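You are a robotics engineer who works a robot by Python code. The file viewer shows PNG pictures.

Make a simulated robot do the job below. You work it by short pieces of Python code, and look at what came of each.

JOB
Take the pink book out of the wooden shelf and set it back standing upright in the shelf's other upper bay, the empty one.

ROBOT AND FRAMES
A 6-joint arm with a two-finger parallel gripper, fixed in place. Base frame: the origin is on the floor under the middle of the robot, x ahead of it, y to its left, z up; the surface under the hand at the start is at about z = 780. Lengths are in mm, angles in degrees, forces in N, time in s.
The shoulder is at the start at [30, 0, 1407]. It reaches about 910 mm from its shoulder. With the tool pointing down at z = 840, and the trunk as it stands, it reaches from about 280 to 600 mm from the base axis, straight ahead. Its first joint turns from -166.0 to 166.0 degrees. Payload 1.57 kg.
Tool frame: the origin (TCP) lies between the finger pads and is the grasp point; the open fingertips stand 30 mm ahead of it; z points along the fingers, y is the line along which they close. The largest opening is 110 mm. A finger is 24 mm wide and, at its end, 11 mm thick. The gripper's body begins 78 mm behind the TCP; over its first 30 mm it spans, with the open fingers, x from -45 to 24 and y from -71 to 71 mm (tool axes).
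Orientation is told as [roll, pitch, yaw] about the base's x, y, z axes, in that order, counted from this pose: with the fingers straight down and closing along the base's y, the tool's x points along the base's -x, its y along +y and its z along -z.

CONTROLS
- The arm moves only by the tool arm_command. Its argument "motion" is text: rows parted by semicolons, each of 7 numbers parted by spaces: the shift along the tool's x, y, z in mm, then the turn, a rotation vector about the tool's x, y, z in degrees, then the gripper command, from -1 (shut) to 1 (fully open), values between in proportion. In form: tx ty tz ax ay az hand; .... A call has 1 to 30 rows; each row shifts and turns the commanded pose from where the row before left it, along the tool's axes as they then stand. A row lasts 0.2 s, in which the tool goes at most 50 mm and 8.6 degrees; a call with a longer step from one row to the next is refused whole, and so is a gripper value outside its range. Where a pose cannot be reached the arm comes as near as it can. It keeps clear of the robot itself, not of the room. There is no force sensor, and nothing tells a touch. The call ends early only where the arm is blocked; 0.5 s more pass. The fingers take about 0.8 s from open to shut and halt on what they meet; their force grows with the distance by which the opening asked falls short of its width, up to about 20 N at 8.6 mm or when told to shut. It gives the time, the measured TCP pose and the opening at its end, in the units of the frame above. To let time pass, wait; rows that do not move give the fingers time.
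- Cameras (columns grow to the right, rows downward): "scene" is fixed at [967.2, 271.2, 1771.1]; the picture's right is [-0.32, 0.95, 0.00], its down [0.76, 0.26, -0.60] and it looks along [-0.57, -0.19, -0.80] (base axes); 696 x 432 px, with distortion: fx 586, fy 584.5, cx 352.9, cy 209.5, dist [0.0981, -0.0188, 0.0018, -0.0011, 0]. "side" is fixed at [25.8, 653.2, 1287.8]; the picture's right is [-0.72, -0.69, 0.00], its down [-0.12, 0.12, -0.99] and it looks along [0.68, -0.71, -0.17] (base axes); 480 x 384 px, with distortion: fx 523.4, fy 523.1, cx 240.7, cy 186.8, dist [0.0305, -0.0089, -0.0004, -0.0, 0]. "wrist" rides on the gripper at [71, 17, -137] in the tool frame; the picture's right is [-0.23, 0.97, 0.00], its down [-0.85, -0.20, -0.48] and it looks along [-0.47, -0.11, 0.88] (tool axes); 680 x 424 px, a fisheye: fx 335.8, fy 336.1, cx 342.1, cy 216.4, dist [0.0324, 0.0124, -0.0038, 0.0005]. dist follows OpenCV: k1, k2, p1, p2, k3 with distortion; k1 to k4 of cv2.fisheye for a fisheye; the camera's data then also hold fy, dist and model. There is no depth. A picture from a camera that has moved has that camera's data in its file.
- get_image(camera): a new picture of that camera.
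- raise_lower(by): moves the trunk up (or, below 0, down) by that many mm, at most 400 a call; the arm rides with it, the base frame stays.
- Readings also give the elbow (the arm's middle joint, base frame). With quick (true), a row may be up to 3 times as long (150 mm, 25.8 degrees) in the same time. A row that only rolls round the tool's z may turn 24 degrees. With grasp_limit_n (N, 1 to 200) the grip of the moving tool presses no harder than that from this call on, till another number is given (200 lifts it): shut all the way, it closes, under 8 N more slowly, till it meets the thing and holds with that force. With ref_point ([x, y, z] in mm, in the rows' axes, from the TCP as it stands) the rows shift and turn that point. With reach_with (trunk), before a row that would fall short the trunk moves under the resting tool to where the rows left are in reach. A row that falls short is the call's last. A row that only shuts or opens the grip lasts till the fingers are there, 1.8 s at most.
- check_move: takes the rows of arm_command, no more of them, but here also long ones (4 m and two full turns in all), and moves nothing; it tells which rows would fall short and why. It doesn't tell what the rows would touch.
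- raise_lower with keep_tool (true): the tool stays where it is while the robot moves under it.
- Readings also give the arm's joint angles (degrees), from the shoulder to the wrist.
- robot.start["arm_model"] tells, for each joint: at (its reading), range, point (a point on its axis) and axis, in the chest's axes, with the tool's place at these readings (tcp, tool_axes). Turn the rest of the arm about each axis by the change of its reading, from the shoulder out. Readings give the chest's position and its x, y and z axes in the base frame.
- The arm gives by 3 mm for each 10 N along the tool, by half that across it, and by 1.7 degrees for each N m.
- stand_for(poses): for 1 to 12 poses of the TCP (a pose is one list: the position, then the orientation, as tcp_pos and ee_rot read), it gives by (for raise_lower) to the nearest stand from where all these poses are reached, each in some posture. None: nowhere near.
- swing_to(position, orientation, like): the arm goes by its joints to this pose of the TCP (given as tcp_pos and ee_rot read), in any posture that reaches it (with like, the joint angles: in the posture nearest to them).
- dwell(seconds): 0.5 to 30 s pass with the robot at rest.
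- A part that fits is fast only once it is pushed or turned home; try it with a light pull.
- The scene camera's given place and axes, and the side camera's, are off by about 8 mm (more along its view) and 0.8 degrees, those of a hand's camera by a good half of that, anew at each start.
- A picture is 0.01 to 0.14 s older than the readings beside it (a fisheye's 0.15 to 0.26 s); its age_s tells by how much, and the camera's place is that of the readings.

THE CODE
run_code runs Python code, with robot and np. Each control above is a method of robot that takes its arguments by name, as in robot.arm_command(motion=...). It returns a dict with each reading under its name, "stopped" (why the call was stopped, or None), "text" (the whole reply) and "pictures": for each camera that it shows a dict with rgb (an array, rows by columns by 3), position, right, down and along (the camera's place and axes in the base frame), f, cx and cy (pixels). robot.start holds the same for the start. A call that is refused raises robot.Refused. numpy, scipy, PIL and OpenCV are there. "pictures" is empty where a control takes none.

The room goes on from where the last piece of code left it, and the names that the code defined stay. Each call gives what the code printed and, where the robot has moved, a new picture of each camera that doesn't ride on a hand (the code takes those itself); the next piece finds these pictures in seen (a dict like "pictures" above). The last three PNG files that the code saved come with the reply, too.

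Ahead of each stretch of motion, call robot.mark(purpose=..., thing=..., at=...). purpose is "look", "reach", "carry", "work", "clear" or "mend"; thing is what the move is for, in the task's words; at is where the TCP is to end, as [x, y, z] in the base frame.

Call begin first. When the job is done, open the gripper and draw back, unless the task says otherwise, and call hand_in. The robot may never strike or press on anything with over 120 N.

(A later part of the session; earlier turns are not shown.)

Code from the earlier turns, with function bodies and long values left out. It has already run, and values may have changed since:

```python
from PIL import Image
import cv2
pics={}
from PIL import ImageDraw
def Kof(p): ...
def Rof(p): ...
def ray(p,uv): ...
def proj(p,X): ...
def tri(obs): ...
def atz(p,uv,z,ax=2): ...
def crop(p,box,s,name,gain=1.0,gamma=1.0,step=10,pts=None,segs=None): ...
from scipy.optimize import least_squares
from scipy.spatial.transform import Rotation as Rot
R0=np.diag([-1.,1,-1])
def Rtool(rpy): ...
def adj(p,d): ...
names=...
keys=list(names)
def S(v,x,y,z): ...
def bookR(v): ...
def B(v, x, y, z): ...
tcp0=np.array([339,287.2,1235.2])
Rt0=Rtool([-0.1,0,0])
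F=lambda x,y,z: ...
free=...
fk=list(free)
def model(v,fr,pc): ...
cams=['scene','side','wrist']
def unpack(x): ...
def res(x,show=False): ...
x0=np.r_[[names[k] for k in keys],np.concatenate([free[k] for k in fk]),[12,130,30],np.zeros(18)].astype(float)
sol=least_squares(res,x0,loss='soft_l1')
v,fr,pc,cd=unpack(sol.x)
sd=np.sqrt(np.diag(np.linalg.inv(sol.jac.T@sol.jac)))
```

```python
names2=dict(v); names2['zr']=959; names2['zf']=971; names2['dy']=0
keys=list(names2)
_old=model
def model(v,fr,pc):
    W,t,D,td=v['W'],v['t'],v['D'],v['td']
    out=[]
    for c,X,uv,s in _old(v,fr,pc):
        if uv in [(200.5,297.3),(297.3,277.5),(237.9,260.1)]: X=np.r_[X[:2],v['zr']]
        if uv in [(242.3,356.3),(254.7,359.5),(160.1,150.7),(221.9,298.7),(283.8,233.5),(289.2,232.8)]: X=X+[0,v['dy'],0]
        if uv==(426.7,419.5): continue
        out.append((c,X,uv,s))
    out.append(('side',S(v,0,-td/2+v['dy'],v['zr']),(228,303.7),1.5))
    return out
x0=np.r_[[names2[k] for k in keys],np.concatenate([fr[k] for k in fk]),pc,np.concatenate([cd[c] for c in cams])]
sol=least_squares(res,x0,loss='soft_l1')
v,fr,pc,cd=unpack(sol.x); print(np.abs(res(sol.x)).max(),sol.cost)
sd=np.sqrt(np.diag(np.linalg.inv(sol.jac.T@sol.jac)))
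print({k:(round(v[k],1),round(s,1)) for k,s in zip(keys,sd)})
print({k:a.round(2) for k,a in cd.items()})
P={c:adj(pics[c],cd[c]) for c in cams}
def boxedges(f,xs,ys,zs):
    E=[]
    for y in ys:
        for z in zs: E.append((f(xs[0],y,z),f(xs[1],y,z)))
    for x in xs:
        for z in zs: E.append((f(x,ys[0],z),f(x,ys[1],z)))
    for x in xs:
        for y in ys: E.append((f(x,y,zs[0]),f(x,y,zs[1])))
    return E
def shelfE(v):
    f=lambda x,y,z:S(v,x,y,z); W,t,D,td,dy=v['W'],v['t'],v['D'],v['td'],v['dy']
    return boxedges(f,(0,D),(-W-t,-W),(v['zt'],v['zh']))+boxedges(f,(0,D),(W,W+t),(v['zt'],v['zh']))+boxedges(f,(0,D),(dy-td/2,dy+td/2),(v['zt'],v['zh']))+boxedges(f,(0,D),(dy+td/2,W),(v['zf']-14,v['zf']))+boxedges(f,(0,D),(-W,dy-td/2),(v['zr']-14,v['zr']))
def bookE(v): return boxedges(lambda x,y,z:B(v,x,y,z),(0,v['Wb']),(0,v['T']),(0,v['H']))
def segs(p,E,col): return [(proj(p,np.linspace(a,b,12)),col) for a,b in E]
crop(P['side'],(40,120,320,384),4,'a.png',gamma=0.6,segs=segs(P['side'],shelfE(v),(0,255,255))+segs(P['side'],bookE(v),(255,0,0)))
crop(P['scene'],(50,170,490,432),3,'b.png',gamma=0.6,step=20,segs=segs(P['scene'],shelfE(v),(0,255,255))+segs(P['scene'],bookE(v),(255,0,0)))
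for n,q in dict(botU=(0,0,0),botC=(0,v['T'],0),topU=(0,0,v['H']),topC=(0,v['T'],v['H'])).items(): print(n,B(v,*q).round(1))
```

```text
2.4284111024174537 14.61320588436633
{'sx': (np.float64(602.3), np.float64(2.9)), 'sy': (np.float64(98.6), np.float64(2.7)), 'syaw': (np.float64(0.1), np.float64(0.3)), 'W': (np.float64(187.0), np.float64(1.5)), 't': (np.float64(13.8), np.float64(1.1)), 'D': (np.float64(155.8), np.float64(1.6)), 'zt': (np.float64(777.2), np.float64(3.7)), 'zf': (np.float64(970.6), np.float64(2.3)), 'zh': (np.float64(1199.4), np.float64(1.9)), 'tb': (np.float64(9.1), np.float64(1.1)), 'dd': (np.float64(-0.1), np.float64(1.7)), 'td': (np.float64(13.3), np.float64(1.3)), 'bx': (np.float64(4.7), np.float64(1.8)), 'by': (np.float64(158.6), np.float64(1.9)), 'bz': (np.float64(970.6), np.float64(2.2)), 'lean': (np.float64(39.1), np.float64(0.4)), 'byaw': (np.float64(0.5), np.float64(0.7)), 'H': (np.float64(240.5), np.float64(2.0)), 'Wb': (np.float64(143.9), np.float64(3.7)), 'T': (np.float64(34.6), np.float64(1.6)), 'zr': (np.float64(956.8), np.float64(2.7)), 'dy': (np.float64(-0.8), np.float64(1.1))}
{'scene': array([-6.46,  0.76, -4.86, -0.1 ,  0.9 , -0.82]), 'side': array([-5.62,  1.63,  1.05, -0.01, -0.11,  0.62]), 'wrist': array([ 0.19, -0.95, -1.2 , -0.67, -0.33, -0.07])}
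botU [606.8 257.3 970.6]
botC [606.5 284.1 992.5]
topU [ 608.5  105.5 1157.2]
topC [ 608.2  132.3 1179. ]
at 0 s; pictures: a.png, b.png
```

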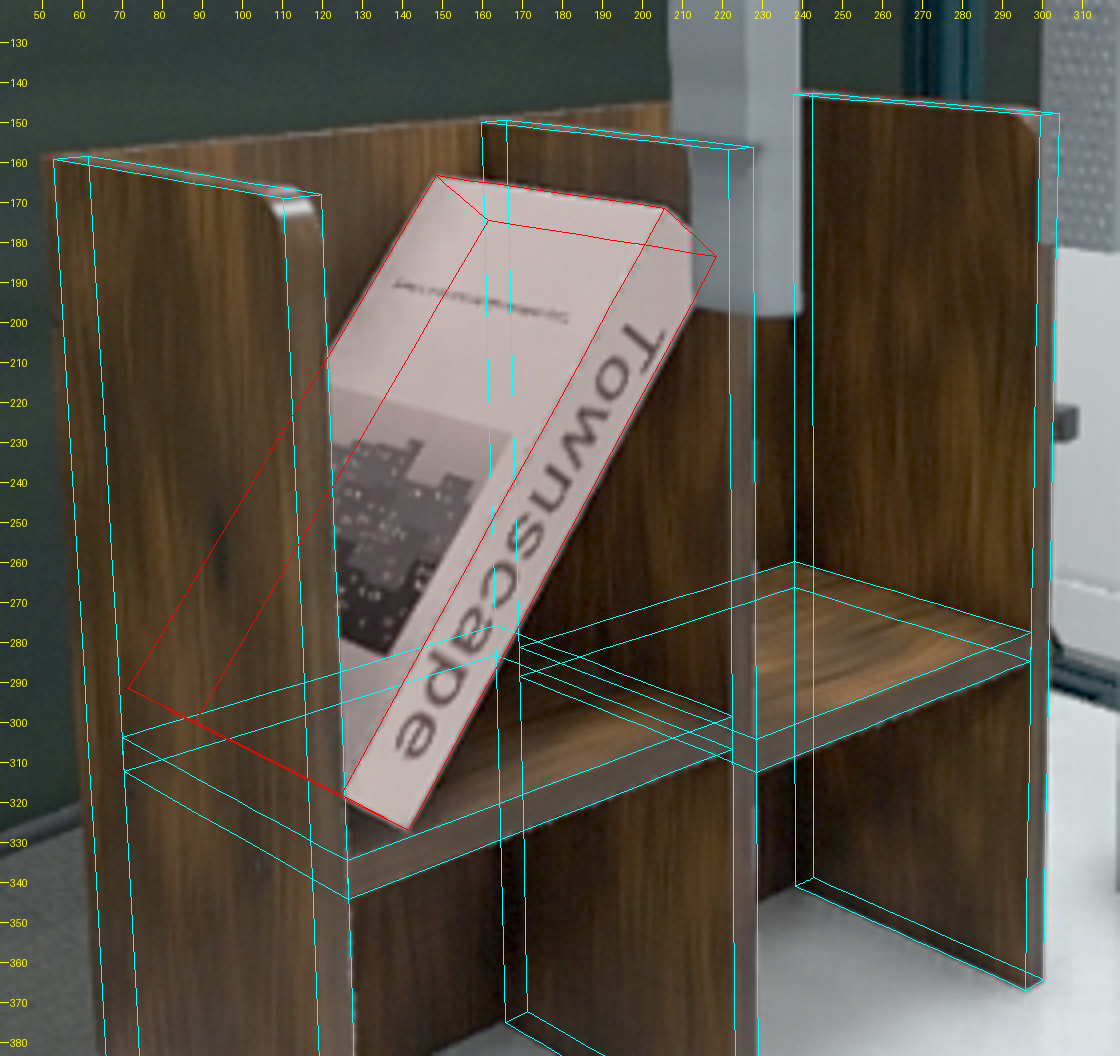

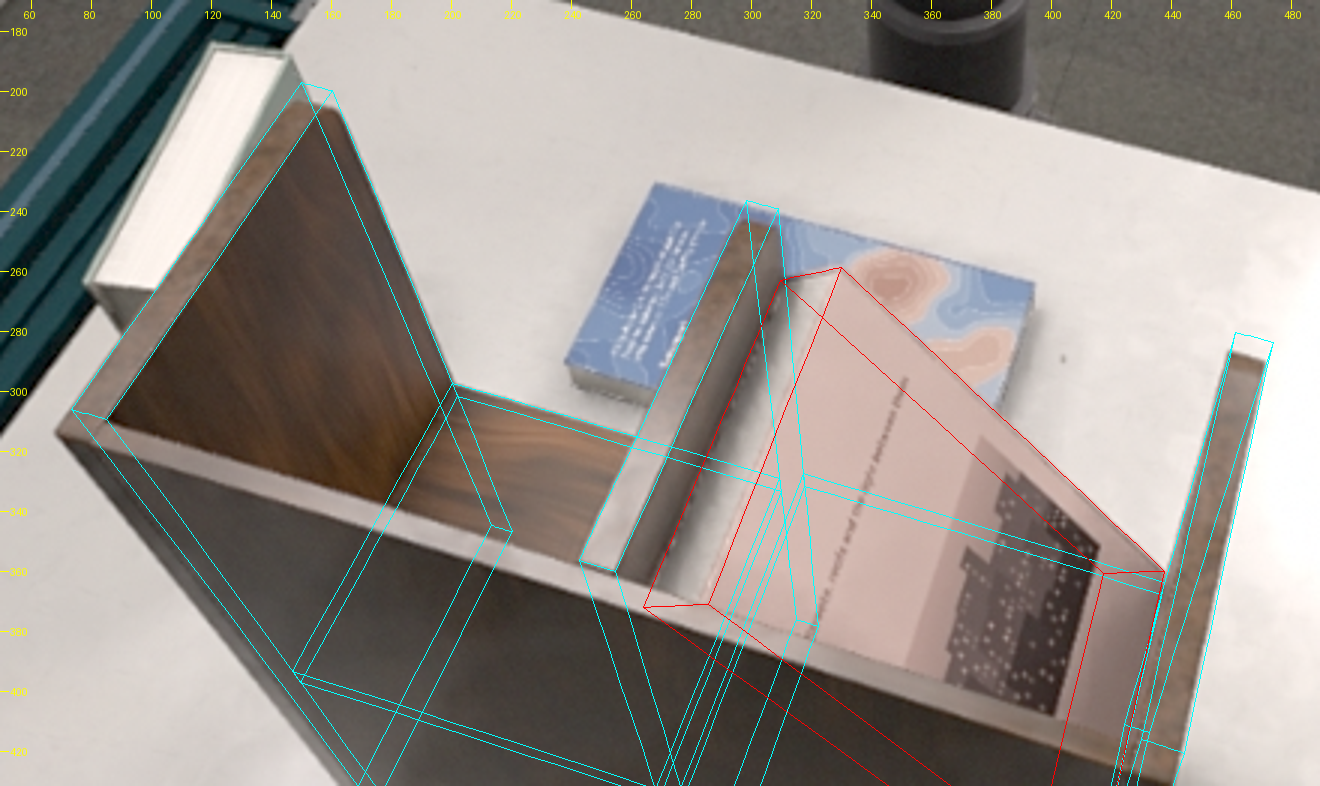

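```python
am=robot.start['arm_model']; chest0=np.array([0,0,1406.9])
def FK(q,dz=0,allp=False):
    R=np.eye(3);t=np.zeros(3);pts=[]
    for i in range(7):
        a=np.array(am['axis'][i]);p=np.array(am['point'][i])
        pts.append(R@p+t+chest0+[0,0,dz])
        if np.linalg.norm(a)<.5: continue
        Ri=Rot.from_rotvec(a/np.linalg.norm(a)*np.radians(q[i]-am['at'][i])).as_matrix()
        t=t+R@(p-Ri@p);R=R@Ri
    pos=R@np.array(am['tcp'])+t+chest0+[0,0,dz]; Rt=R@np.array(am['tool_axes']).T
    return (pos,Rt,pts) if allp else (pos,Rt)
idx=[0,1,3,4,5,6]
def IK(pos,R,q0,dz=0):
    def f(x):
        q=np.zeros(7);q[idx]=x;p,Rr=FK(q,dz)
        return np.r_[p-pos,300*Rot.from_matrix(Rr@R.T).as_rotvec()]
    s=least_squares(f,np.array(q0)[idx]);q=np.zeros(7);q[idx]=s.x
    return q,np.linalg.norm(s.fun)
def rpy(R): return Rot.from_matrix(R@R0.T).as_euler('xyz',degrees=True)
def Rx(a): return Rot.from_euler('x',a,degrees=True).as_matrix()
def Rz(a): return Rot.from_euler('z',a,degrees=True).as_matrix()
def Rgrip(lean,phi,yaw=0): return Rz(yaw)@Rx(lean)@Rot.from_euler('y',-(90-phi),degrees=True).as_matrix()@R0
from scipy.spatial.transform import Slerp
def interp(a,b,n):
    sl=Slerp([0,1],Rot.from_matrix([a[1],b[1]]))
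    return [(a[0]+(b[0]-a[0])*s,sl(s).as_matrix()) for s in np.linspace(0,1,n+1)[1:]]
for phi,dep in [(0,62),(10,58),(20,48)]:
  for dz in [0,-100]:
    g=B(v,dep,v['T']/2,v['H']/2); Rg=Rgrip(39.1,phi); Ru=Rgrip(0,phi)
    W=[(tcp0,Rt0),(np.array([545,g[1],g[2]]),Rg),(g,Rg),(np.array([g[0]-168,g[1],1104]),Ru),(np.array([g[0]-168,0,1100]),Ru),(np.array([g[0],0,1078]),Ru),(np.array([520,0,1100]),Ru)]
    q=np.array(am['at']); print('phi',phi,'dz',dz)
    for a,b in zip(W[:-1],W[1:]):
        for p_,R_ in interp(a,b,8): q,e=IK(p_,R_,q,dz)
        pts=FK(q,dz,True)[2]
        print('  ',b[0].round(0),q.round(0),round(e,1),'elbow',pts[3].round(0),'wrist',pts[5].round(0))
    if dz==0: print(robot.stand_for(poses=[list(map(float,np.r_[p_,rpy(R_)])) for p_,R_ in W[1:]])['text'])
```

```text
phi 0 dz 0
   [ 545.  195. 1075.] [ -36.   86.    0.  102. -185.  119.  183.] 0.0 elbow [ 310.  201. 1394.] wrist [ 302.  195. 1075.]
   [ 670.  195. 1075.] [ -26.   89.    0.   80. -182.   96.  185.] 0.0 elbow [ 338.  152. 1378.] wrist [ 427.  195. 1075.]
   [ 502.  195. 1104.] [ -41.   82.    0.  113. -183.  126.  145.] 0.0 elbow [ 292.  224. 1420.] wrist [ 259.  195. 1104.]
   [ 502.    0. 1100.] [   0.   86.    0.  122. -254.  164.  106.] 0.0 elbow [ 375.   -0. 1397.] wrist [ 259.   -0. 1100.]
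   [ 670.    0. 1078.] [   0.   86.    0.   91. -213.  106.  147.] 0.0 elbow [ 375.   -0. 1393.] wrist [ 427.   -0. 1078.]
   [ 520    0 1100] [   0.   84.    0.  120. -244.  152.  116.] 0.0 elbow [ 375.   -0. 1403.] wrist [ 277.   -0. 1100.]
solution.py:74: UserWarning: Gimbal lock detected. Setting third angle to zero since it is not possible to uniquely determine all angles.
by: -100.0
phi 0 dz -100
   [ 545.  195. 1075.] [ -36.   69.    0.  117. -183.  117.  184.] 0.0 elbow [ 301.  195. 1394.] wrist [ 302.  195. 1075.]
   [ 670.  195. 1075.] [ -26.   72.    0.   95. -182.   94.  185.] 0.0 elbow [ 333.  149. 1376.] wrist [ 427.  195. 1075.]
   [ 502.  195. 1104.] [ -41.   64.    0.  127. -181.  122.  145.] 0.0 elbow [ 277.  211. 1422.] wrist [ 259.  195. 1104.]
   [ 502.    0. 1100.] [   0.   68.    0.  138. -246.  155.  114.] 0.0 elbow [ 362.   -0. 1402.] wrist [ 259.   -0. 1100.]
   [ 670.    0. 1078.] [   0.   70.    0.  106. -212.  103.  148.] 0.0 elbow [ 365.   -0. 1391.] wrist [ 427.   -0. 1078.]
   [ 520    0 1100] [   0.   67.    0.  135. -238.  146.  122.] 0.0 elbow [ 360.   -0. 1408.] wrist [ 277.   -0. 1100.]
phi 10 dz 0
   [ 545.  195. 1075.] [ -31.   81.    0.  110. -192.  112.  187.] 0.0 elbow [ 324.  180. 1426.] wrist [ 306.  169. 1108.]
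   [ 666.  195. 1075.] [ -23.   83.    0.   88. -188.   88.  191.] 0.0 elbow [ 347.  135. 1415.] wrist [ 426.  169. 1108.]
   [ 498.  195. 1104.] [ -41.   75.    0.  119. -176.  110.  153.] 0.0 elbow [ 289.  221. 1463.] wrist [ 258.  195. 1146.]
   [ 498.    0. 1100.] [   0.   79.    0.  129. -232.  138.  128.] 0.0 elbow [ 374.   -0. 1440.] wrist [ 258.   -0. 1142.]
   [ 666.    0. 1078.] [   0.   79.    0.   98. -207.   92.  153.] 0.0 elbow [ 374.   -0. 1435.] wrist [ 426.   -0. 1120.]
   [ 520    0 1100] [   0.   77.    0.  126. -227.  130.  133.] 0.0 elbow [ 373.   -0. 1448.] wrist [ 281.   -0. 1142.]
by: 0.0
phi 10 dz -100
   [ 545.  195. 1075.] [ -31.   64.    0.  123. -189.  107.  188.] 0.0 elbow [ 306.  169. 1426.] wrist [ 306.  169. 1108.]
   [ 666.  195. 1075.] [ -23.   67.    0.  102. -187.   84.  192.] 0.0 elbow [ 333.  129. 1410.] wrist [ 426.  169. 1108.]
   [ 498.  195. 1104.] [ -41.   57.    0.  131. -173.  104.  153.] 0.0 elbow [ 263.  199. 1465.] wrist [ 258.  195. 1146.]
   [ 498.    0. 1100.] [   0.   60.    0.  143. -226.  128.  134.] 0.0 elbow [ 344.   -0. 1449.] wrist [ 258.   -0. 1142.]
   [ 666.    0. 1078.] [   0.   63.    0.  110. -205.   87.  155.] 0.0 elbow [ 352.   -0. 1430.] wrist [ 426.   -0. 1120.]
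   [ 520    0 1100] [   0.   58.    0.  139. -221.  121.  139.] 0.0 elbow [ 342.   -0. 1455.] wrist [ 281.   -0. 1142.]
phi 20 dz 0
   [ 545.  195. 1075.] [ -26.   75.    0.  115. -199.  102.  192.] 0.0 elbow [ 336.  152. 1458.] wrist [ 317.  143. 1139.]
   [ 656.  195. 1075.] [ -20.   77.    0.   95. -195.   79.  197.] 0.0 elbow [ 352.  116. 1448.] wrist [ 427.  143. 1139.]
   [ 488.  195. 1104.] [ -40.   67.    0.  124. -170.   95.  159.] 0.0 elbow [ 282.  215. 1505.] wrist [ 259.  195. 1187.]
   [ 488.    0. 1100.] [   0.   71.    0.  135. -220.  119.  140.] 0.0 elbow [ 366.   -0. 1483.] wrist [ 259.   -0. 1183.]
   [ 656.    0. 1078.] [   0.   73.    0.  103. -202.   78.  158.] 0.0 elbow [ 368.   -0. 1475.] wrist [ 427.   -0. 1161.]
   [ 520    0 1100] [   0.   69.    0.  130. -215.  109.  145.] 0.0 elbow [ 364.   -0. 1494.] wrist [ 292.   -0. 1183.]
by: 0.0
phi 20 dz -100
   [ 545.  195. 1075.] [ -26.   58.    0.  127. -195.   95.  193.] 0.0 elbow [ 308.  138. 1458.] wrist [ 317.  143. 1139.]
   [ 656.  195. 1075.] [ -20.   61.    0.  106. -193.   73.  199.] 0.0 elbow [ 329.  108. 1441.] wrist [ 427.  143. 1139.]
   [ 488.  195. 1104.] [ -40.   49.    0.  134. -165.   86.  157.] 0.0 elbow [ 245.  183. 1505.] wrist [ 259.  195. 1187.]
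   [ 488.    0. 1100.] [   0.   51.    0.  147. -213.  106.  147.] 0.0 elbow [ 318.   -0. 1496.] wrist [ 259.   -0. 1183.]
   [ 656.    0. 1078.] [   0.   56.    0.  114. -199.   70.  161.] 0.0 elbow [ 336.   -0. 1467.] wrist [ 427.   -0. 1161.]
   [ 520    0 1100] [   0.   50.    0.  141. -209.   97.  151.] 0.0 elbow [ 315.   -0. 1501.] wrist [ 292.   -0. 1183.]
at 0 s; pictures: scene, side
```

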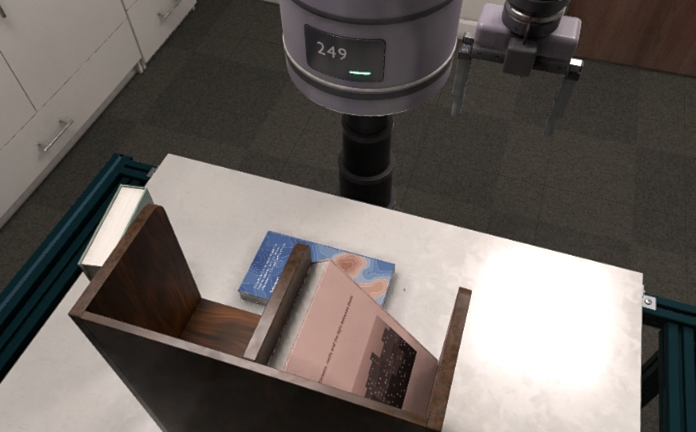

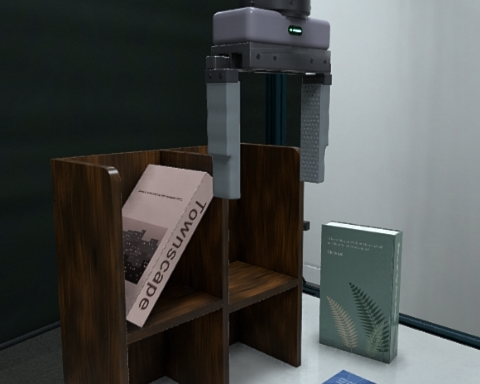

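```python
import warnings; warnings.filterwarnings('ignore')
rng=np.array(am['range'])
def wrap(q): return (q+180)%360-180
for phi,dep in [(0,62),(10,58),(15,54),(20,48)]:
  for roll in [0,180]:
    g=B(v,dep,v['T']/2,v['H']/2); Rg=Rgrip(39.1,phi)@Rz(roll); Ru=Rgrip(0,phi)@Rz(roll)
    W=[(np.array([545,g[1],g[2]]),Rg),(g,Rg),(np.array([g[0]-168,g[1],1104]),Ru),(np.array([g[0]-168,0,1100]),Ru),(g*[1,0,1],Ru),(np.array([545,0,1100]),Ru)]
    q,e=IK(*W[0],[-30,80,0,105,60,-110,roll*1.0-30]); q=wrap(q)
    print('phi',phi,'roll',roll); print('  ',q.round(0),round(e,1))
    for a,b in zip(W[:-1],W[1:]):
        for p_,R_ in interp(a,b,8): q,e=IK(p_,R_,q)
        print('  ',b[0].round(0),q.round(0),round(e,1))
```

```text
phi 0 roll 0
   [ -36.   86.    0.  102.   77. -119.   85.] 0.0
   [ 670.  195. 1075.] [-26.  89.   0.  80.  56. -96.  63.] 0.0
   [ 502.  195. 1104.] [ -41.   82.    0.  113.   86. -126.   54.] 0.0
   [ 502.    0. 1100.] [   0.   86.    0.  122.   74. -164.   74.] 0.0
   [ 670.    0. 1075.] [   0.   87.    0.   90.   33. -106.   33.] 0.0
   [ 545    0 1100] [   0.   83.    0.  116.   55. -142.   55.] 0.0
phi 0 roll 180
   [ -36.   86.    0.  102.   77. -119.  -95.] 0.0
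   [ 670.  195. 1075.] [ -26.   89.    0.   80.   56.  -96. -117.] 0.0
   [ 502.  195. 1104.] [ -41.   82.    0.  113.   86. -126. -126.] 0.0
   [ 502.    0. 1100.] [   0.   86.    0.  122.   74. -164. -106.] 0.0
   [ 670.    0. 1075.] [  -0.   87.    0.   90.   33. -106. -147.] 0.0
   [ 545    0 1100] [   0.   83.    0.  116.   55. -142. -125.] 0.0
phi 10 roll 0
   [ -31.   81.    0.  110.   61. -112.   80.] 0.0
   [ 666.  195. 1075.] [-23.  83.   0.  88.  43. -88.  62.] 0.0
   [ 498.  195. 1104.] [ -41.   75.    0.  119.   76. -110.   45.] 0.0
   [ 498.    0. 1100.] [   0.   79.    0.  129.   52. -138.   52.] 0.0
   [ 666.    0. 1075.] [  0.  80.   0.  97.  27. -92.  27.] 0.0
   [ 545    0 1100] [   0.   76.    0.  122.   42. -122.   42.] 0.0
phi 10 roll 180
   [ -31.   81.    0.  110.   61. -112. -100.] 0.0
   [ 666.  195. 1075.] [ -23.   83.    0.   88.   43.  -88. -118.] 0.0
   [ 498.  195. 1104.] [ -41.   75.    0.  119.   76. -110. -135.] 0.0
   [ 498.    0. 1100.] [   0.   79.    0.  129.   52. -138. -128.] 0.0
   [ 666.    0. 1075.] [  -0.   80.    0.   97.   27.  -92. -153.] 0.0
   [ 545    0 1100] [   0.   76.    0.  122.   42. -122. -138.] 0.0
phi 15 roll 0
   [ -29.   78.    0.  113.   53. -107.   78.] 0.0
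   [ 662.  195. 1075.] [-21.  80.   0.  92.  36. -83.  62.] 0.0
   [ 494.  195. 1104.] [ -40.   71.    0.  122.   71. -103.   40.] 0.0
   [ 494.    0. 1100.] [   0.   75.    0.  132.   46. -128.   46.] 0.0
   [ 662.    0. 1075.] [  0.  76.   0. 100.  25. -85.  25.] 0.0
   [ 545    0 1100] [   0.   72.    0.  125.   37. -112.   37.] 0.0
phi 15 roll 180
   [ -29.   78.    0.  113.   53. -107. -102.] 0.0
   [ 662.  195. 1075.] [ -21.   80.    0.   92.   36.  -83. -118.] 0.0
   [ 494.  195. 1104.] [ -40.   71.    0.  122.   71. -103. -140.] 0.0
   [ 494.    0. 1100.] [   0.   75.    0.  132.   46. -128. -134.] 0.0
   [ 662.    0. 1075.] [  -0.   76.    0.  100.   25.  -85. -155.] 0.0
   [ 545    0 1100] [   0.   72.    0.  125.   37. -112. -143.] 0.0
phi 20 roll 0
   [ -26.   75.    0.  115.   45. -102.   75.] 0.0
   [ 656.  195. 1075.] [-20.  77.   0.  95.  30. -79.  62.] 0.0
   [ 488.  195. 1104.] [-40.  67.   0. 124.  67. -95.  36.] 0.0
   [ 488.    0. 1100.] [   0.   71.    0.  135.   40. -119.   40.] 0.0
   [ 656.    0. 1075.] [  0.  73.   0. 103.  22. -78.  22.] 0.0
   [ 545    0 1100] [   0.   69.    0.  126.   32. -102.   32.] 0.0
phi 20 roll 180
   [ -26.   75.    0.  115.   45. -102. -105.] 0.0
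   [ 656.  195. 1075.] [ -20.   77.    0.   95.   30.  -79. -118.] 0.0
   [ 488.  195. 1104.] [ -40.   67.    0.  124.   67.  -95. -144.] 0.0
   [ 488.    0. 1100.] [   0.   71.    0.  135.   40. -119. -140.] 0.0
   [ 656.    0. 1075.] [  -0.   73.    0.  103.   22.  -78. -158.] 0.0
   [ 545    0 1100] [  -0.   69.    0.  126.   32. -102. -148.] 0.0
at 0 s; pictures: none, as the robot has not moved
```

```python
phi=10; dep=56
g=B(v,dep,v['T']/2,v['H']/2); Rg=Rgrip(39.1,phi,0.3)
def handpts(pos,R,w=110):
    L=[(x,s*y,z) for x in(-12,12) for s in(-1,1) for y in (w/2,w/2+14) for z in (30,-20,-78)]
    L+=[(x,y,z) for x in(-45,24) for y in(-71,71) for z in(-78,-108,-140)]+[(95,17,-137)]
    return pos+np.array(L)@R.T
for back in [130,150,170]:
    pre=g-back*Rg[:,2]
    qp,e=IK(pre,Rg,[-31,81,0,110,61,-112,80]); print(back,pre.round(1),rpy(Rg).round(2),qp.round(1),e)
    for s in np.linspace(0,1,11):
        p_,R_=FK(np.array(am['at'])*(1-s)+qp*s); h=handpts(p_,R_)
        print('   ',round(s,1),p_.round(0),'maxx',h[:,0].max().round(0),'minz',h[:,2].min().round(0),'y',h[:,1].min().round(0),h[:,1].max().round(0))
```

```text
130 [ 535.6  180.5 1092.4] [ 77.94 -49.84 -74.08] [ -29.8   78.1    0.   115.    61.5 -115.7   83.2] 5.864590958536395e-10
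    0.0 [ 339.  287. 1235.] maxx 384.0 minz 1205.0 y 216.0 358.0
    0.1 [ 372.  310. 1199.] maxx 414.0 minz 1160.0 y 220.0 383.0
    0.2 [ 406.  326. 1169.] maxx 444.0 minz 1121.0 y 219.0 400.0
    0.3 [ 442.  331. 1144.] maxx 478.0 minz 1089.0 y 214.0 406.0
    0.4 [ 476.  325. 1124.] maxx 519.0 minz 1063.0 y 204.0 398.0
    0.5 [ 506.  309. 1109.] maxx 553.0 minz 1045.0 y 189.0 379.0
    0.6 [ 530.  285. 1100.] maxx 579.0 minz 1033.0 y 170.0 351.0
    0.7 [ 546.  256. 1095.] maxx 593.0 minz 1027.0 y 147.0 319.0
    0.8 [ 552.  226. 1093.] maxx 595.0 minz 1027.0 y 124.0 288.0
    0.9 [ 548.  200. 1093.] maxx 586.0 minz 1031.0 y 101.0 262.0
    1.0 [ 536.  181. 1092.] maxx 567.0 minz 1036.0 y 81.0 245.0
150 [ 515.9  178.2 1095. ] [ 77.94 -49.84 -74.08] [ -31.4   78.1    0.   118.3   65.6 -120.    87.3] 4.1543867496889145e-13
    0.0 [ 339.  287. 1235.] maxx 384.0 minz 1205.0 y 216.0 358.0
    0.1 [ 370.  311. 1198.] maxx 413.0 minz 1159.0 y 220.0 383.0
    0.2 [ 402.  326. 1167.] maxx 441.0 minz 1119.0 y 219.0 401.0
    0.3 [ 436.  331. 1141.] maxx 474.0 minz 1086.0 y 213.0 405.0
    0.4 [ 469.  324. 1121.] maxx 513.0 minz 1060.0 y 203.0 396.0
    0.5 [ 498.  306. 1107.] maxx 546.0 minz 1042.0 y 187.0 375.0
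    0.6 [ 520.  280. 1098.] maxx 570.0 minz 1030.0 y 167.0 345.0
    0.7 [ 533.  250. 1094.] maxx 582.0 minz 1026.0 y 144.0 312.0
    0.8 [ 537.  220. 1094.] maxx 581.0 minz 1027.0 y 121.0 281.0
    0.9 [ 531.  195. 1095.] maxx 569.0 minz 1033.0 y 98.0 258.0
    1.0 [ 516.  178. 1095.] maxx 548.0 minz 1038.0 y 79.0 243.0
170 [ 496.2  175.9 1097.7] [ 77.94 -49.84 -74.08] [ -33.1   78.2    0.   121.4   70.  -124.3   91.7] 1.496651776347391e-12
    0.0 [ 339.  287. 1235.] maxx 384.0 minz 1205.0 y 216.0 358.0
    0.1 [ 368.  311. 1197.] maxx 411.0 minz 1157.0 y 220.0 384.0
    0.2 [ 398.  327. 1165.] maxx 438.0 minz 1117.0 y 219.0 401.0
    0.3 [ 431.  331. 1138.] maxx 470.0 minz 1083.0 y 213.0 405.0
    0.4 [ 462.  323. 1118.] maxx 508.0 minz 1057.0 y 202.0 394.0
    0.5 [ 489.  303. 1104.] maxx 540.0 minz 1038.0 y 185.0 370.0
    0.6 [ 509.  276. 1096.] maxx 561.0 minz 1027.0 y 165.0 338.0
    0.7 [ 520.  244. 1093.] maxx 570.0 minz 1024.0 y 142.0 304.0
    0.8 [ 521.  214. 1095.] maxx 566.0 minz 1028.0 y 118.0 279.0
    0.9 [ 513.  191. 1097.] maxx 552.0 minz 1035.0 y 95.0 255.0
    1.0 [ 496.  176. 1098.] maxx 528.0 minz 1041.0 y 77.0 240.0
at 0 s; pictures: none, as the robot has not moved
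```

```python
pre=g-170*Rg[:,2]
qp,e=IK(pre,Rg,[-31,81,0,110,61,-112,80])
robot.mark(purpose='reach',thing='pink book',at=[float(a) for a in g.round(1)])
r=robot.swing_to(position=[float(a) for a in pre],orientation=[float(a) for a in rpy(Rg)],like=[float(a) for a in qp])
print(r['text'])
st1=r
w1=robot.get_image(camera='wrist')['pictures']['wrist']
print({k:a for k,a in w1.items() if k!='rgb'})
Rm=Rtool(r['ee_rot']); print(Rot.from_matrix(Rm@Rg.T).as_rotvec(degrees=True))
crop(w1,(0,0,680,424),2,'a.png',gamma=0.7,step=20,segs=segs(w1,shelfE(v),(0,255,255))+segs(w1,bookE(v),(255,0,0)))
crop(w1,(0,0,680,424),2,'b.png',gamma=0.7,step=20)
```

```text
t: 3.3
tcp_pos: [496.8, 176.0, 1098.5]
ee_rot: [78.0, -49.5, -74.4]
width: 110.2
joint angles: [-33.4, 78.2, 0.0, 121.4, 70.4, -124.1, 91.9]
elbow: [316.6, 191.2, 1440.7]
trunk travel left (down, up): [-400.0, 190.0]
chest position: [0.0, 0.1, 1405.9]
chest axes: [[1.0, 0.0, 0.0], [0.0, 1.0, -0.0001], [0.0, 0.0001, 1.0]]
{'position': array([ 349.1,  217.7, 1072.5]), 'right': array([0.0393, 0.6108, 0.7907]), 'down': array([-0.3224, -0.7413,  0.5887]), 'along': array([ 0.9458, -0.278 ,  0.1678]), 'f': 335.8, 'cx': 342.1, 'cy': 216.4, 'fy': 336.1, 'dist': array([ 0.0324,  0.0124, -0.0038,  0.0005]), 'model': 'fisheye', 'age_s': 0.206}
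[ 0.33884481  0.05444347 -0.2734615 ]
at 3 s; pictures: scene, side, a.png, b.png
```

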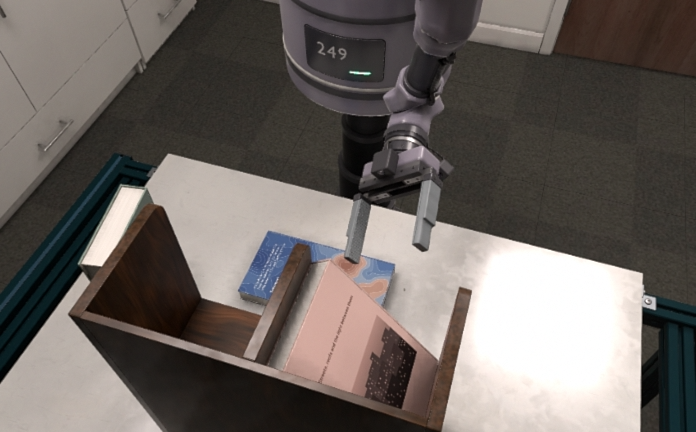

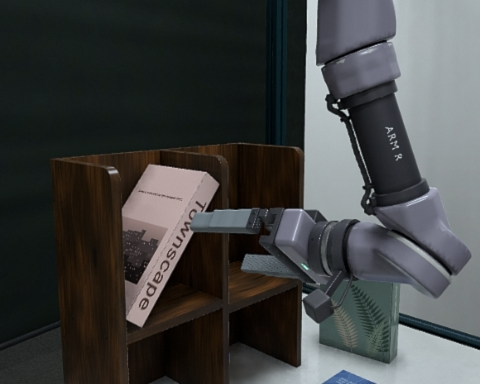

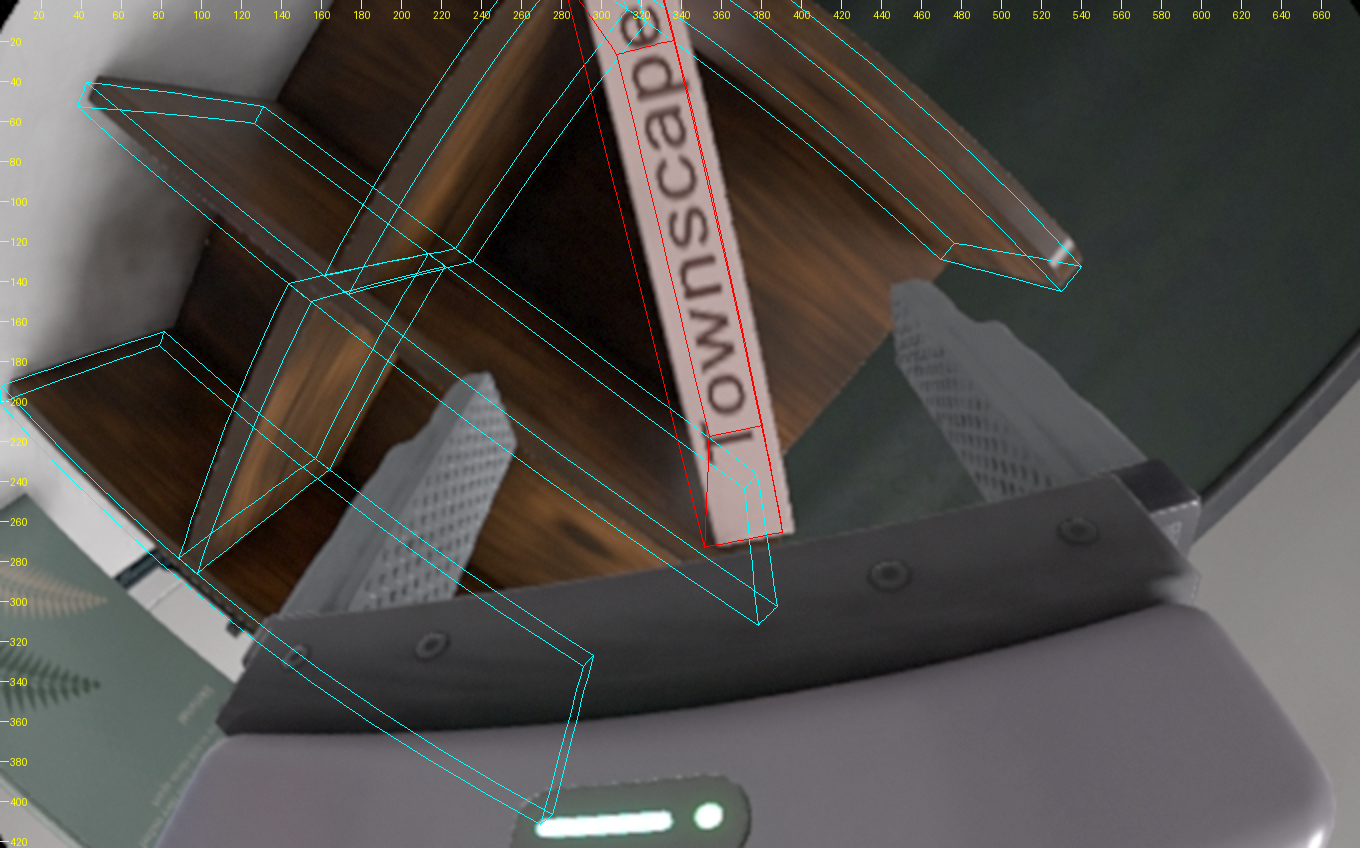

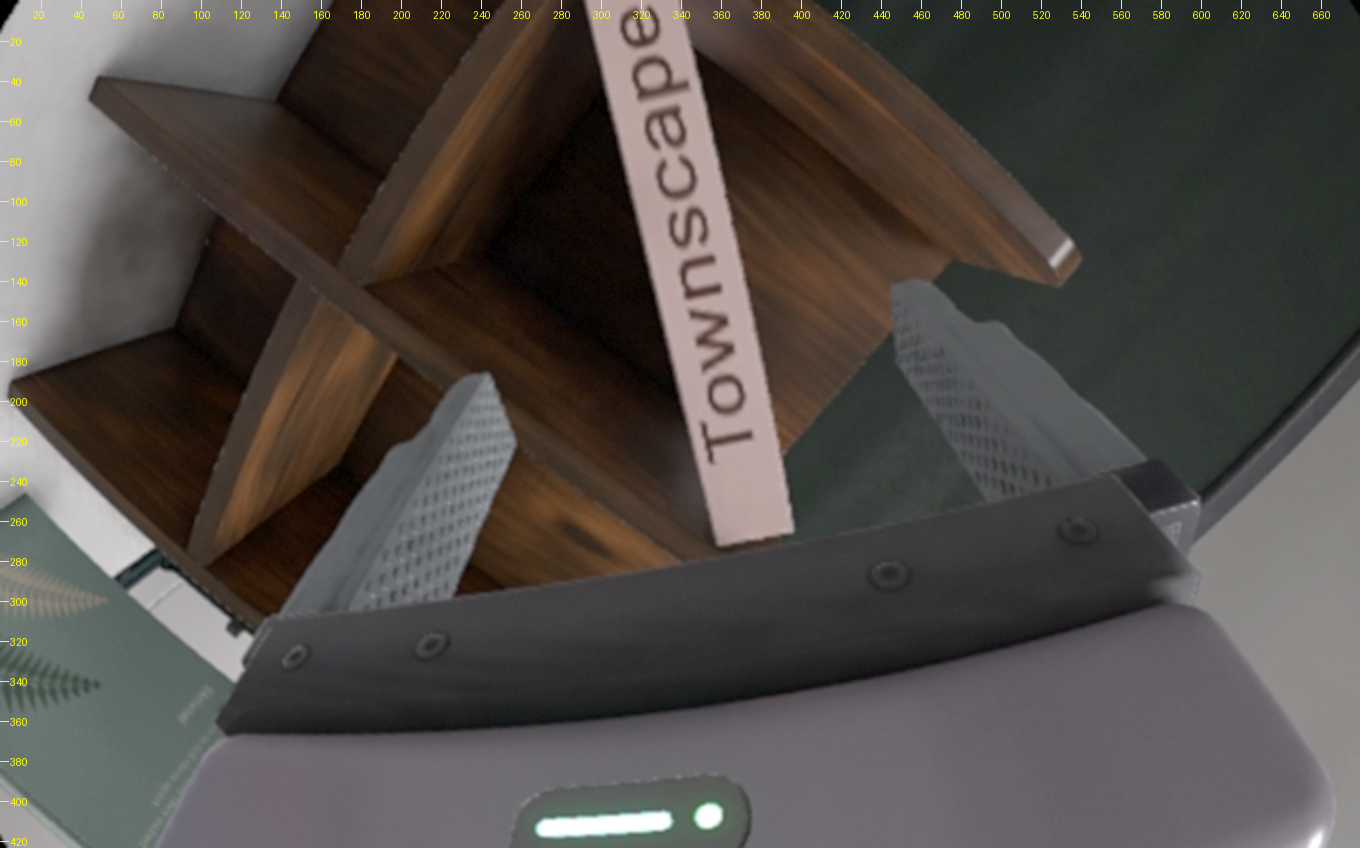

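```python
s1=dict(seen)
crop(s1['side'],(170,135,330,310),6,'a.png',gamma=0.7)
crop(s1['scene'],(325,160,465,280),8,'b.png',gamma=0.7)
crop(w1,(0,0,420,300),3,'c.png',gamma=0.6,step=20)
```

```text
at 3 s; pictures: a.png, b.png, c.png
```

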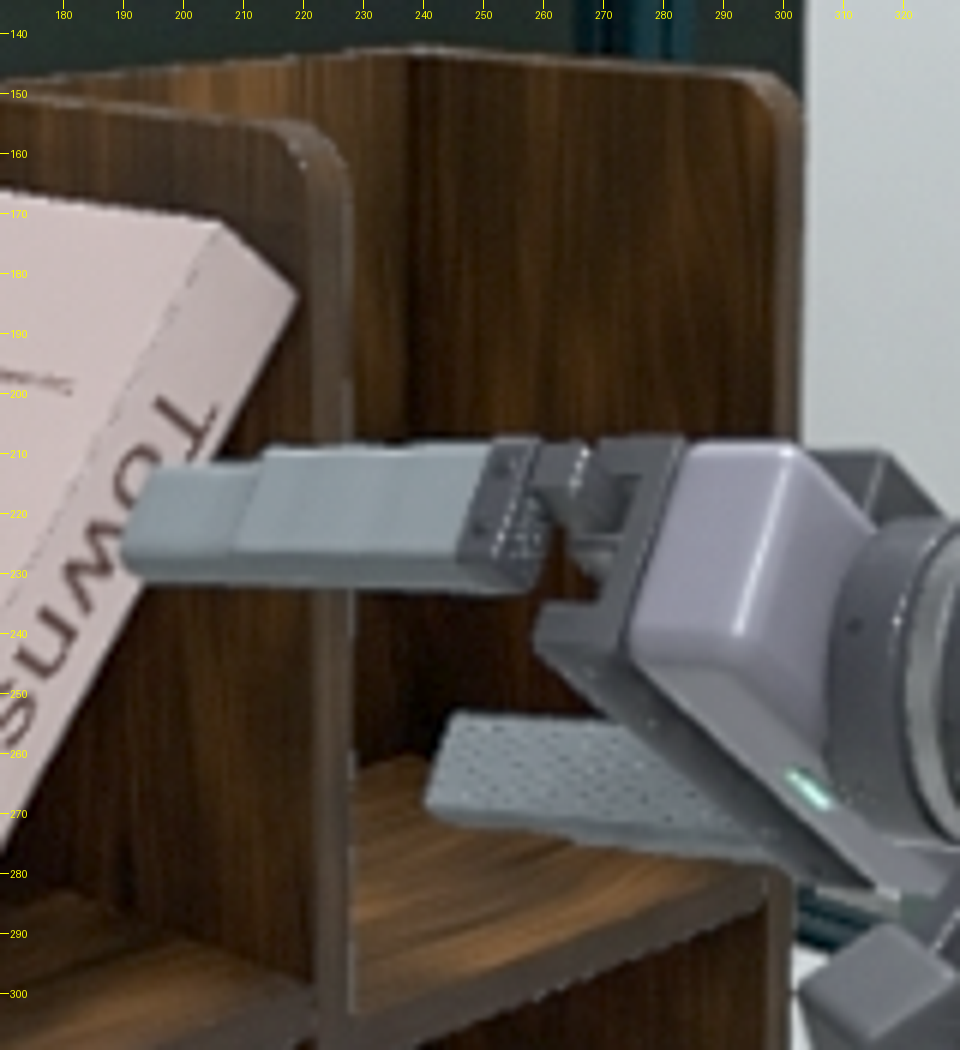

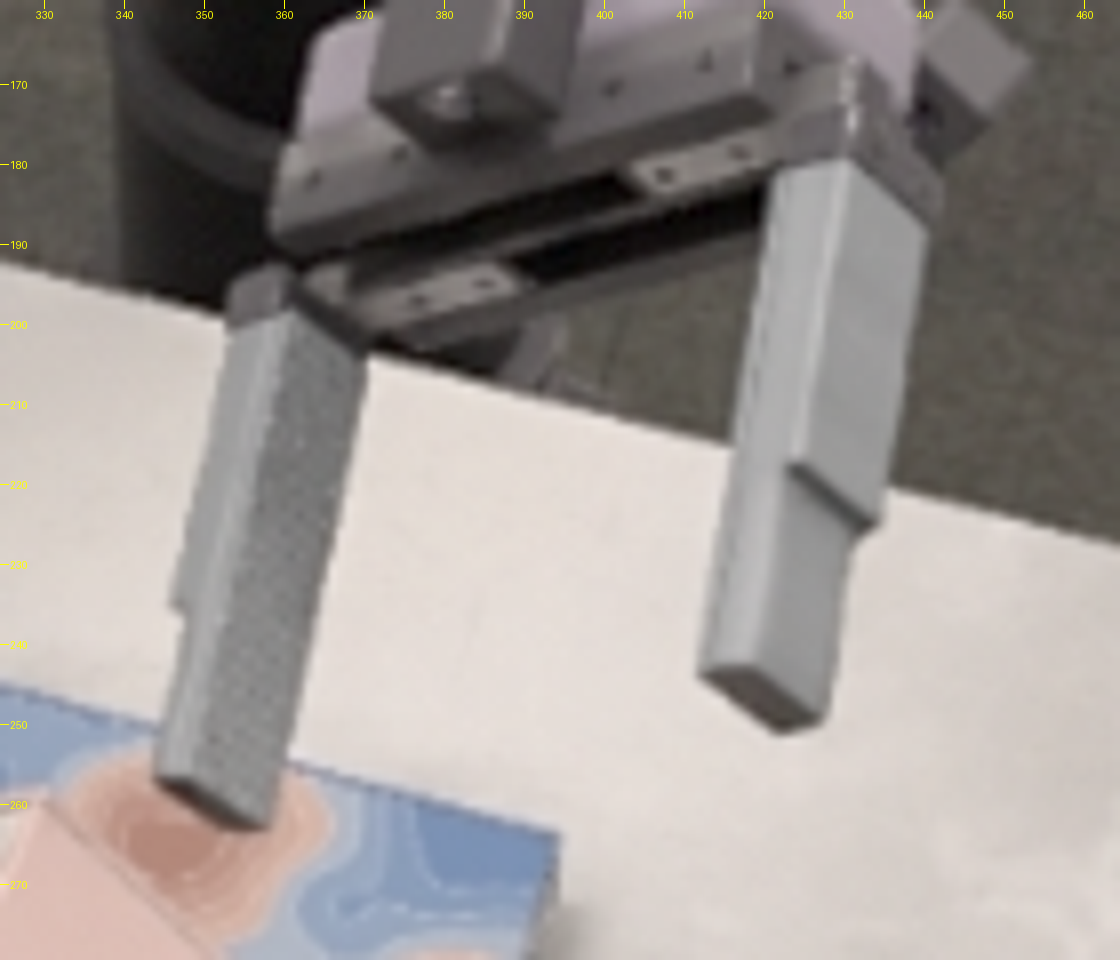

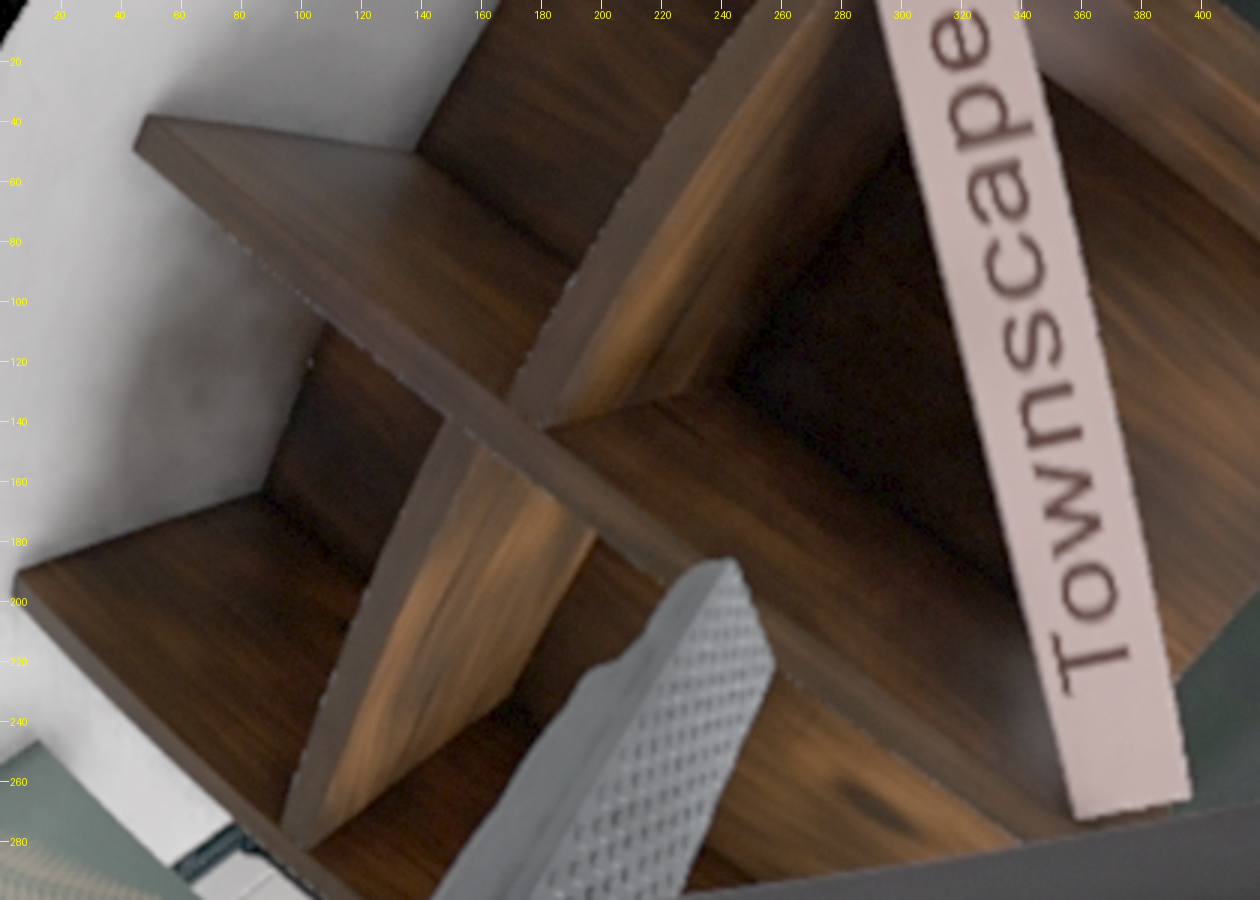

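```python
def adjc(p,d): # correction in camera frame
    M=Rof(p); return adj(p,np.r_[M.T@d[:3],M.T@d[3:]])
tcp1=np.array(st1['tcp_pos']); Rt1=Rtool(st1['ee_rot'])
F1=lambda x,y,z:tcp1+Rt1@np.array([x,y,z])
_old2=model
def model2(v,fr,pc):
    W,t,D,td,dy=v['W'],v['t'],v['D'],v['td'],v['dy']
    return _old2(v,fr,pc)+[
 ('w1',B(v,0,0,v['H']),(358.5,272.8),.7),('w1',B(v,0,v['T'],v['H']),(396.8,265.2),.7),
 ('w1',B(v,0,0,v['e1']),(291.8,0),.7),('w1',B(v,0,v['T'],v['e2']),(341.3,0),.7),
 ('w1',S(v,0,dy+td/2,v['zt']),(48.8,37.5),1),('w1',S(v,0,dy-td/2,v['zt']),(43.8,48.8),1),('w1',S(v,D,dy+td/2,v['zt']),(137.8,50.2),1),
 ('w1',S(v,0,-W,v['zt']),(5.5,189.8),1),('w1',S(v,D,-W,v['zt']),(87.2,163.2),1),
 ('w1',S(v,0,dy+td/2,v['zf']),(179.8,142.2),1.5),('w1',S(v,0,-W,v['zr']),(100.2,282.8),1),('w1',S(v,D,-W,v['zr']),(169.8,231.8),1.5),('w1',S(v,D,W,v['zh']),(475,130),1),
 ('side',B(v,0,0,v['H']),(219.3,183.5),.7),('side',S(v,D,-W,v['zh']),(238,143.3),1),
 ('side',F1(-12,-55,30),(245,253.2),1),('side',F1(12,-55,30),(240.2,268.5),1),
 ('scene',F1(-12,-55,30),(347.9,256.4),1),('scene',F1(12,-55,30),(358.5,263),1),('scene',F1(-12,55,30),(411.6,243.8),1),('scene',F1(12,55,30),(422,251.5),1)]
n3=dict(v); n3['e1']=40;n3['e2']=40; keys=list(n3)
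def res(x,show=False):
    v,fr,pc,cd=unpack(x); P={c:adjc(pics[c],cd[c]) for c in cams}; P['w1']=adjc(w1,cd['wrist']+np.r_[0,0,0,x[-3:]]); r=[]
    for c,X,uv,s in model2(v,fr,pc):
        e=proj(P[c],X)[0]-uv; r+=list(e/s)
        if show and np.abs(e).max()>1.2: print(c,X.round(0),uv,e.round(1))
    for c in cams:
        k=0.55 if c=='wrist' else 1
        r+=list(cd[c][:3]/(5*k))+list(cd[c][3:]/(0.6*k))
    r+=[(v['zt']-780)/5,(v['bz']-v['zf'])/.5,v['byaw']/3,v['dd']/1]+list(x[-3:]/0.2)
    r+=[(B(v,0,0,v['H'])[1]-S(v,0,v['dy']+v['td']/2,0)[1])/1]
    r+=[(fr[k][2]-780)/100 for k in ['dot','g4','tc']]
    return np.array(r)
x0=np.r_[[n3[k] for k in keys],np.concatenate([fr[k] for k in fk]),pc,np.zeros(21)]
sol=least_squares(res,x0,loss='soft_l1')
v,fr,pc,cd=unpack(sol.x); res(sol.x,True); print(sol.cost)
sd=np.sqrt(np.diag(np.linalg.inv(sol.jac.T@sol.jac)))
print({k:(float(round(v[k],1)),float(round(s,1))) for k,s in zip(keys,sd)})
print({k:a.round(2) for k,a in cd.items()},sol.x[-3:])
for n,q in dict(botU=(0,0,0),botC=(0,v['T'],0),topU=(0,0,v['H']),topC=(0,v['T'],v['H'])).items(): print(n,B(v,*q).round(1))
print('old g',g,'new',B(v,dep,v['T']/2,v['H']/2))
```

```text
wrist [ 489. -265. 1036.] (64.2, 292.2) [-1.6  0.2]
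scene [ 351.  221. 1205.] (450.5, 114.9) [1.4 0.9]
scene [ 351.  353. 1205.] (551.4, 135.2) [-0.6  1.6]
wrist [ 327.  232. 1205.] (243.2, 187.2) [ 2.  -2.7]
wrist [ 351.  232. 1205.] (256.8, 221.5) [ 2.6 -0.3]
wrist [ 327.  342. 1205.] (445.2, 142.8) [-1.3 -1.5]
wrist [ 351.  342. 1205.] (448.8, 180.2) [-0.5  2.1]
w1 [601. 106. 972.] (179.8, 142.2) [0.1 1.4]
w1 [601. -86. 959.] (100.2, 282.8) [2.  0.7]
21.86602743498932
{'sx': (601.3, 1.2), 'sy': (99.5, 1.2), 'syaw': (-0.1, 0.2), 'W': (185.6, 1.0), 't': (13.7, 1.0), 'D': (155.9, 1.1), 'zt': (781.1, 2.0), 'zf': (972.4, 1.1), 'zh': (1200.3, 1.4), 'tb': (9.2, 1.1), 'dd': (0.1, 0.9), 'td': (13.1, 0.9), 'bx': (4.3, 1.6), 'by': (158.0, 1.3), 'bz': (972.4, 1.1), 'lean': (39.2, 0.2), 'byaw': (0.7, 0.6), 'H': (239.9, 1.4), 'Wb': (143.9, 3.1), 'T': (34.7, 0.7), 'zr': (958.5, 1.6), 'dy': (-0.2, 0.8), 'e1': (12.6, 1.4), 'e2': (22.4, 1.4)}
{'scene': array([ 2.37, -1.32, 10.31,  0.98,  0.73,  0.52]), 'side': array([ 2.93,  0.46, -3.02,  0.19, -0.63,  0.  ]), 'wrist': array([-1.31, -0.22,  1.23, -0.54, -0.5 , -0.24])} [ 0.16686398 -0.08859423 -0.19013362]
botU [605.8 257.5 972.4]
botC [605.5 284.4 994.4]
topU [ 607.4  105.8 1158.4]
topC [ 607.1  132.7 1180.3]
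old g [ 663.50952757  195.41205296 1074.83527703] new [ 662.43441654  195.68399095 1076.36712747]
at 3 s; pictures: none, as the robot has not moved
```

```python
def rows(start,poses,hands):
    p,R=start; out=[]
    for (p2,R2),h in zip(poses,hands):
        d=R.T@(p2-p); a=Rot.from_matrix(R.T@R2).as_rotvec(degrees=True)
        out.append(' '.join(f'{x:.3f}' for x in np.r_[d,a,h])); p,R=p2,R2
    return '; '.join(out)
def cur(r): return np.array(r['tcp_pos'],float),Rtool(r['ee_rot'])
def ease(a,b,ss):
    sl=Slerp([0,1],Rot.from_matrix([a[1],b[1]]))
    return [(a[0]+(b[0]-a[0])*s,sl(s).as_matrix()) for s in ss]
g=B(v,dep,v['T']/2,v['H']/2); Rg=Rgrip(39.2,phi,0.3)
c=cur(st1)
ss=[0.1,0.28,0.48,0.66,0.81,0.92,0.98,1]
m=rows(c,ease(c,(g,Rg),ss),[0.8,0.55,0.3,0.27,0.27,0.27,0.27,0.27])
print(robot.check_move(motion=m)['text'])
robot.mark(purpose='reach',thing='pink book',at=[float(a) for a in g.round(1)])
r=robot.arm_command(motion=m); print(r['text']); st2=r
print(cur(r)[0]-g,Rot.from_matrix(cur(r)[1]@Rg.T).as_rotvec(degrees=True))
w2=robot.get_image(camera='wrist')['pictures']['wrist']; w2c=adjc(w2,cd['wrist'])
crop(w2,(0,0,680,424),2,'a.png',gamma=0.7,step=20,segs=segs(w2c,bookE(v),(255,0,0)))
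```

```text
every row is in reach
t: 5.4
tcp_pos: [662.4, 196.9, 1076.7]
ee_rot: [77.6, -49.9, -73.7]
width: 69.8
joint angles: [-23.2, 82.3, 0.0, 89.4, 42.8, -88.2, 62.8]
elbow: [345.4, 133.4, 1418.2]
joints allow a turn about the tool's z of: [110.0, -230.0]
trunk travel left (down, up): [-400.0, 190.0]
chest position: [0.0, -0.0, 1405.9]
chest axes: [[1.0, 0.0, 0.0], [0.0, 1.0, 0.0], [0.0, 0.0, 1.0]]
[-0.03441654  1.21600905  0.33287253] [-0.21736681  0.19272984  0.1210087 ]
at 5 s; pictures: scene, side, a.png
```

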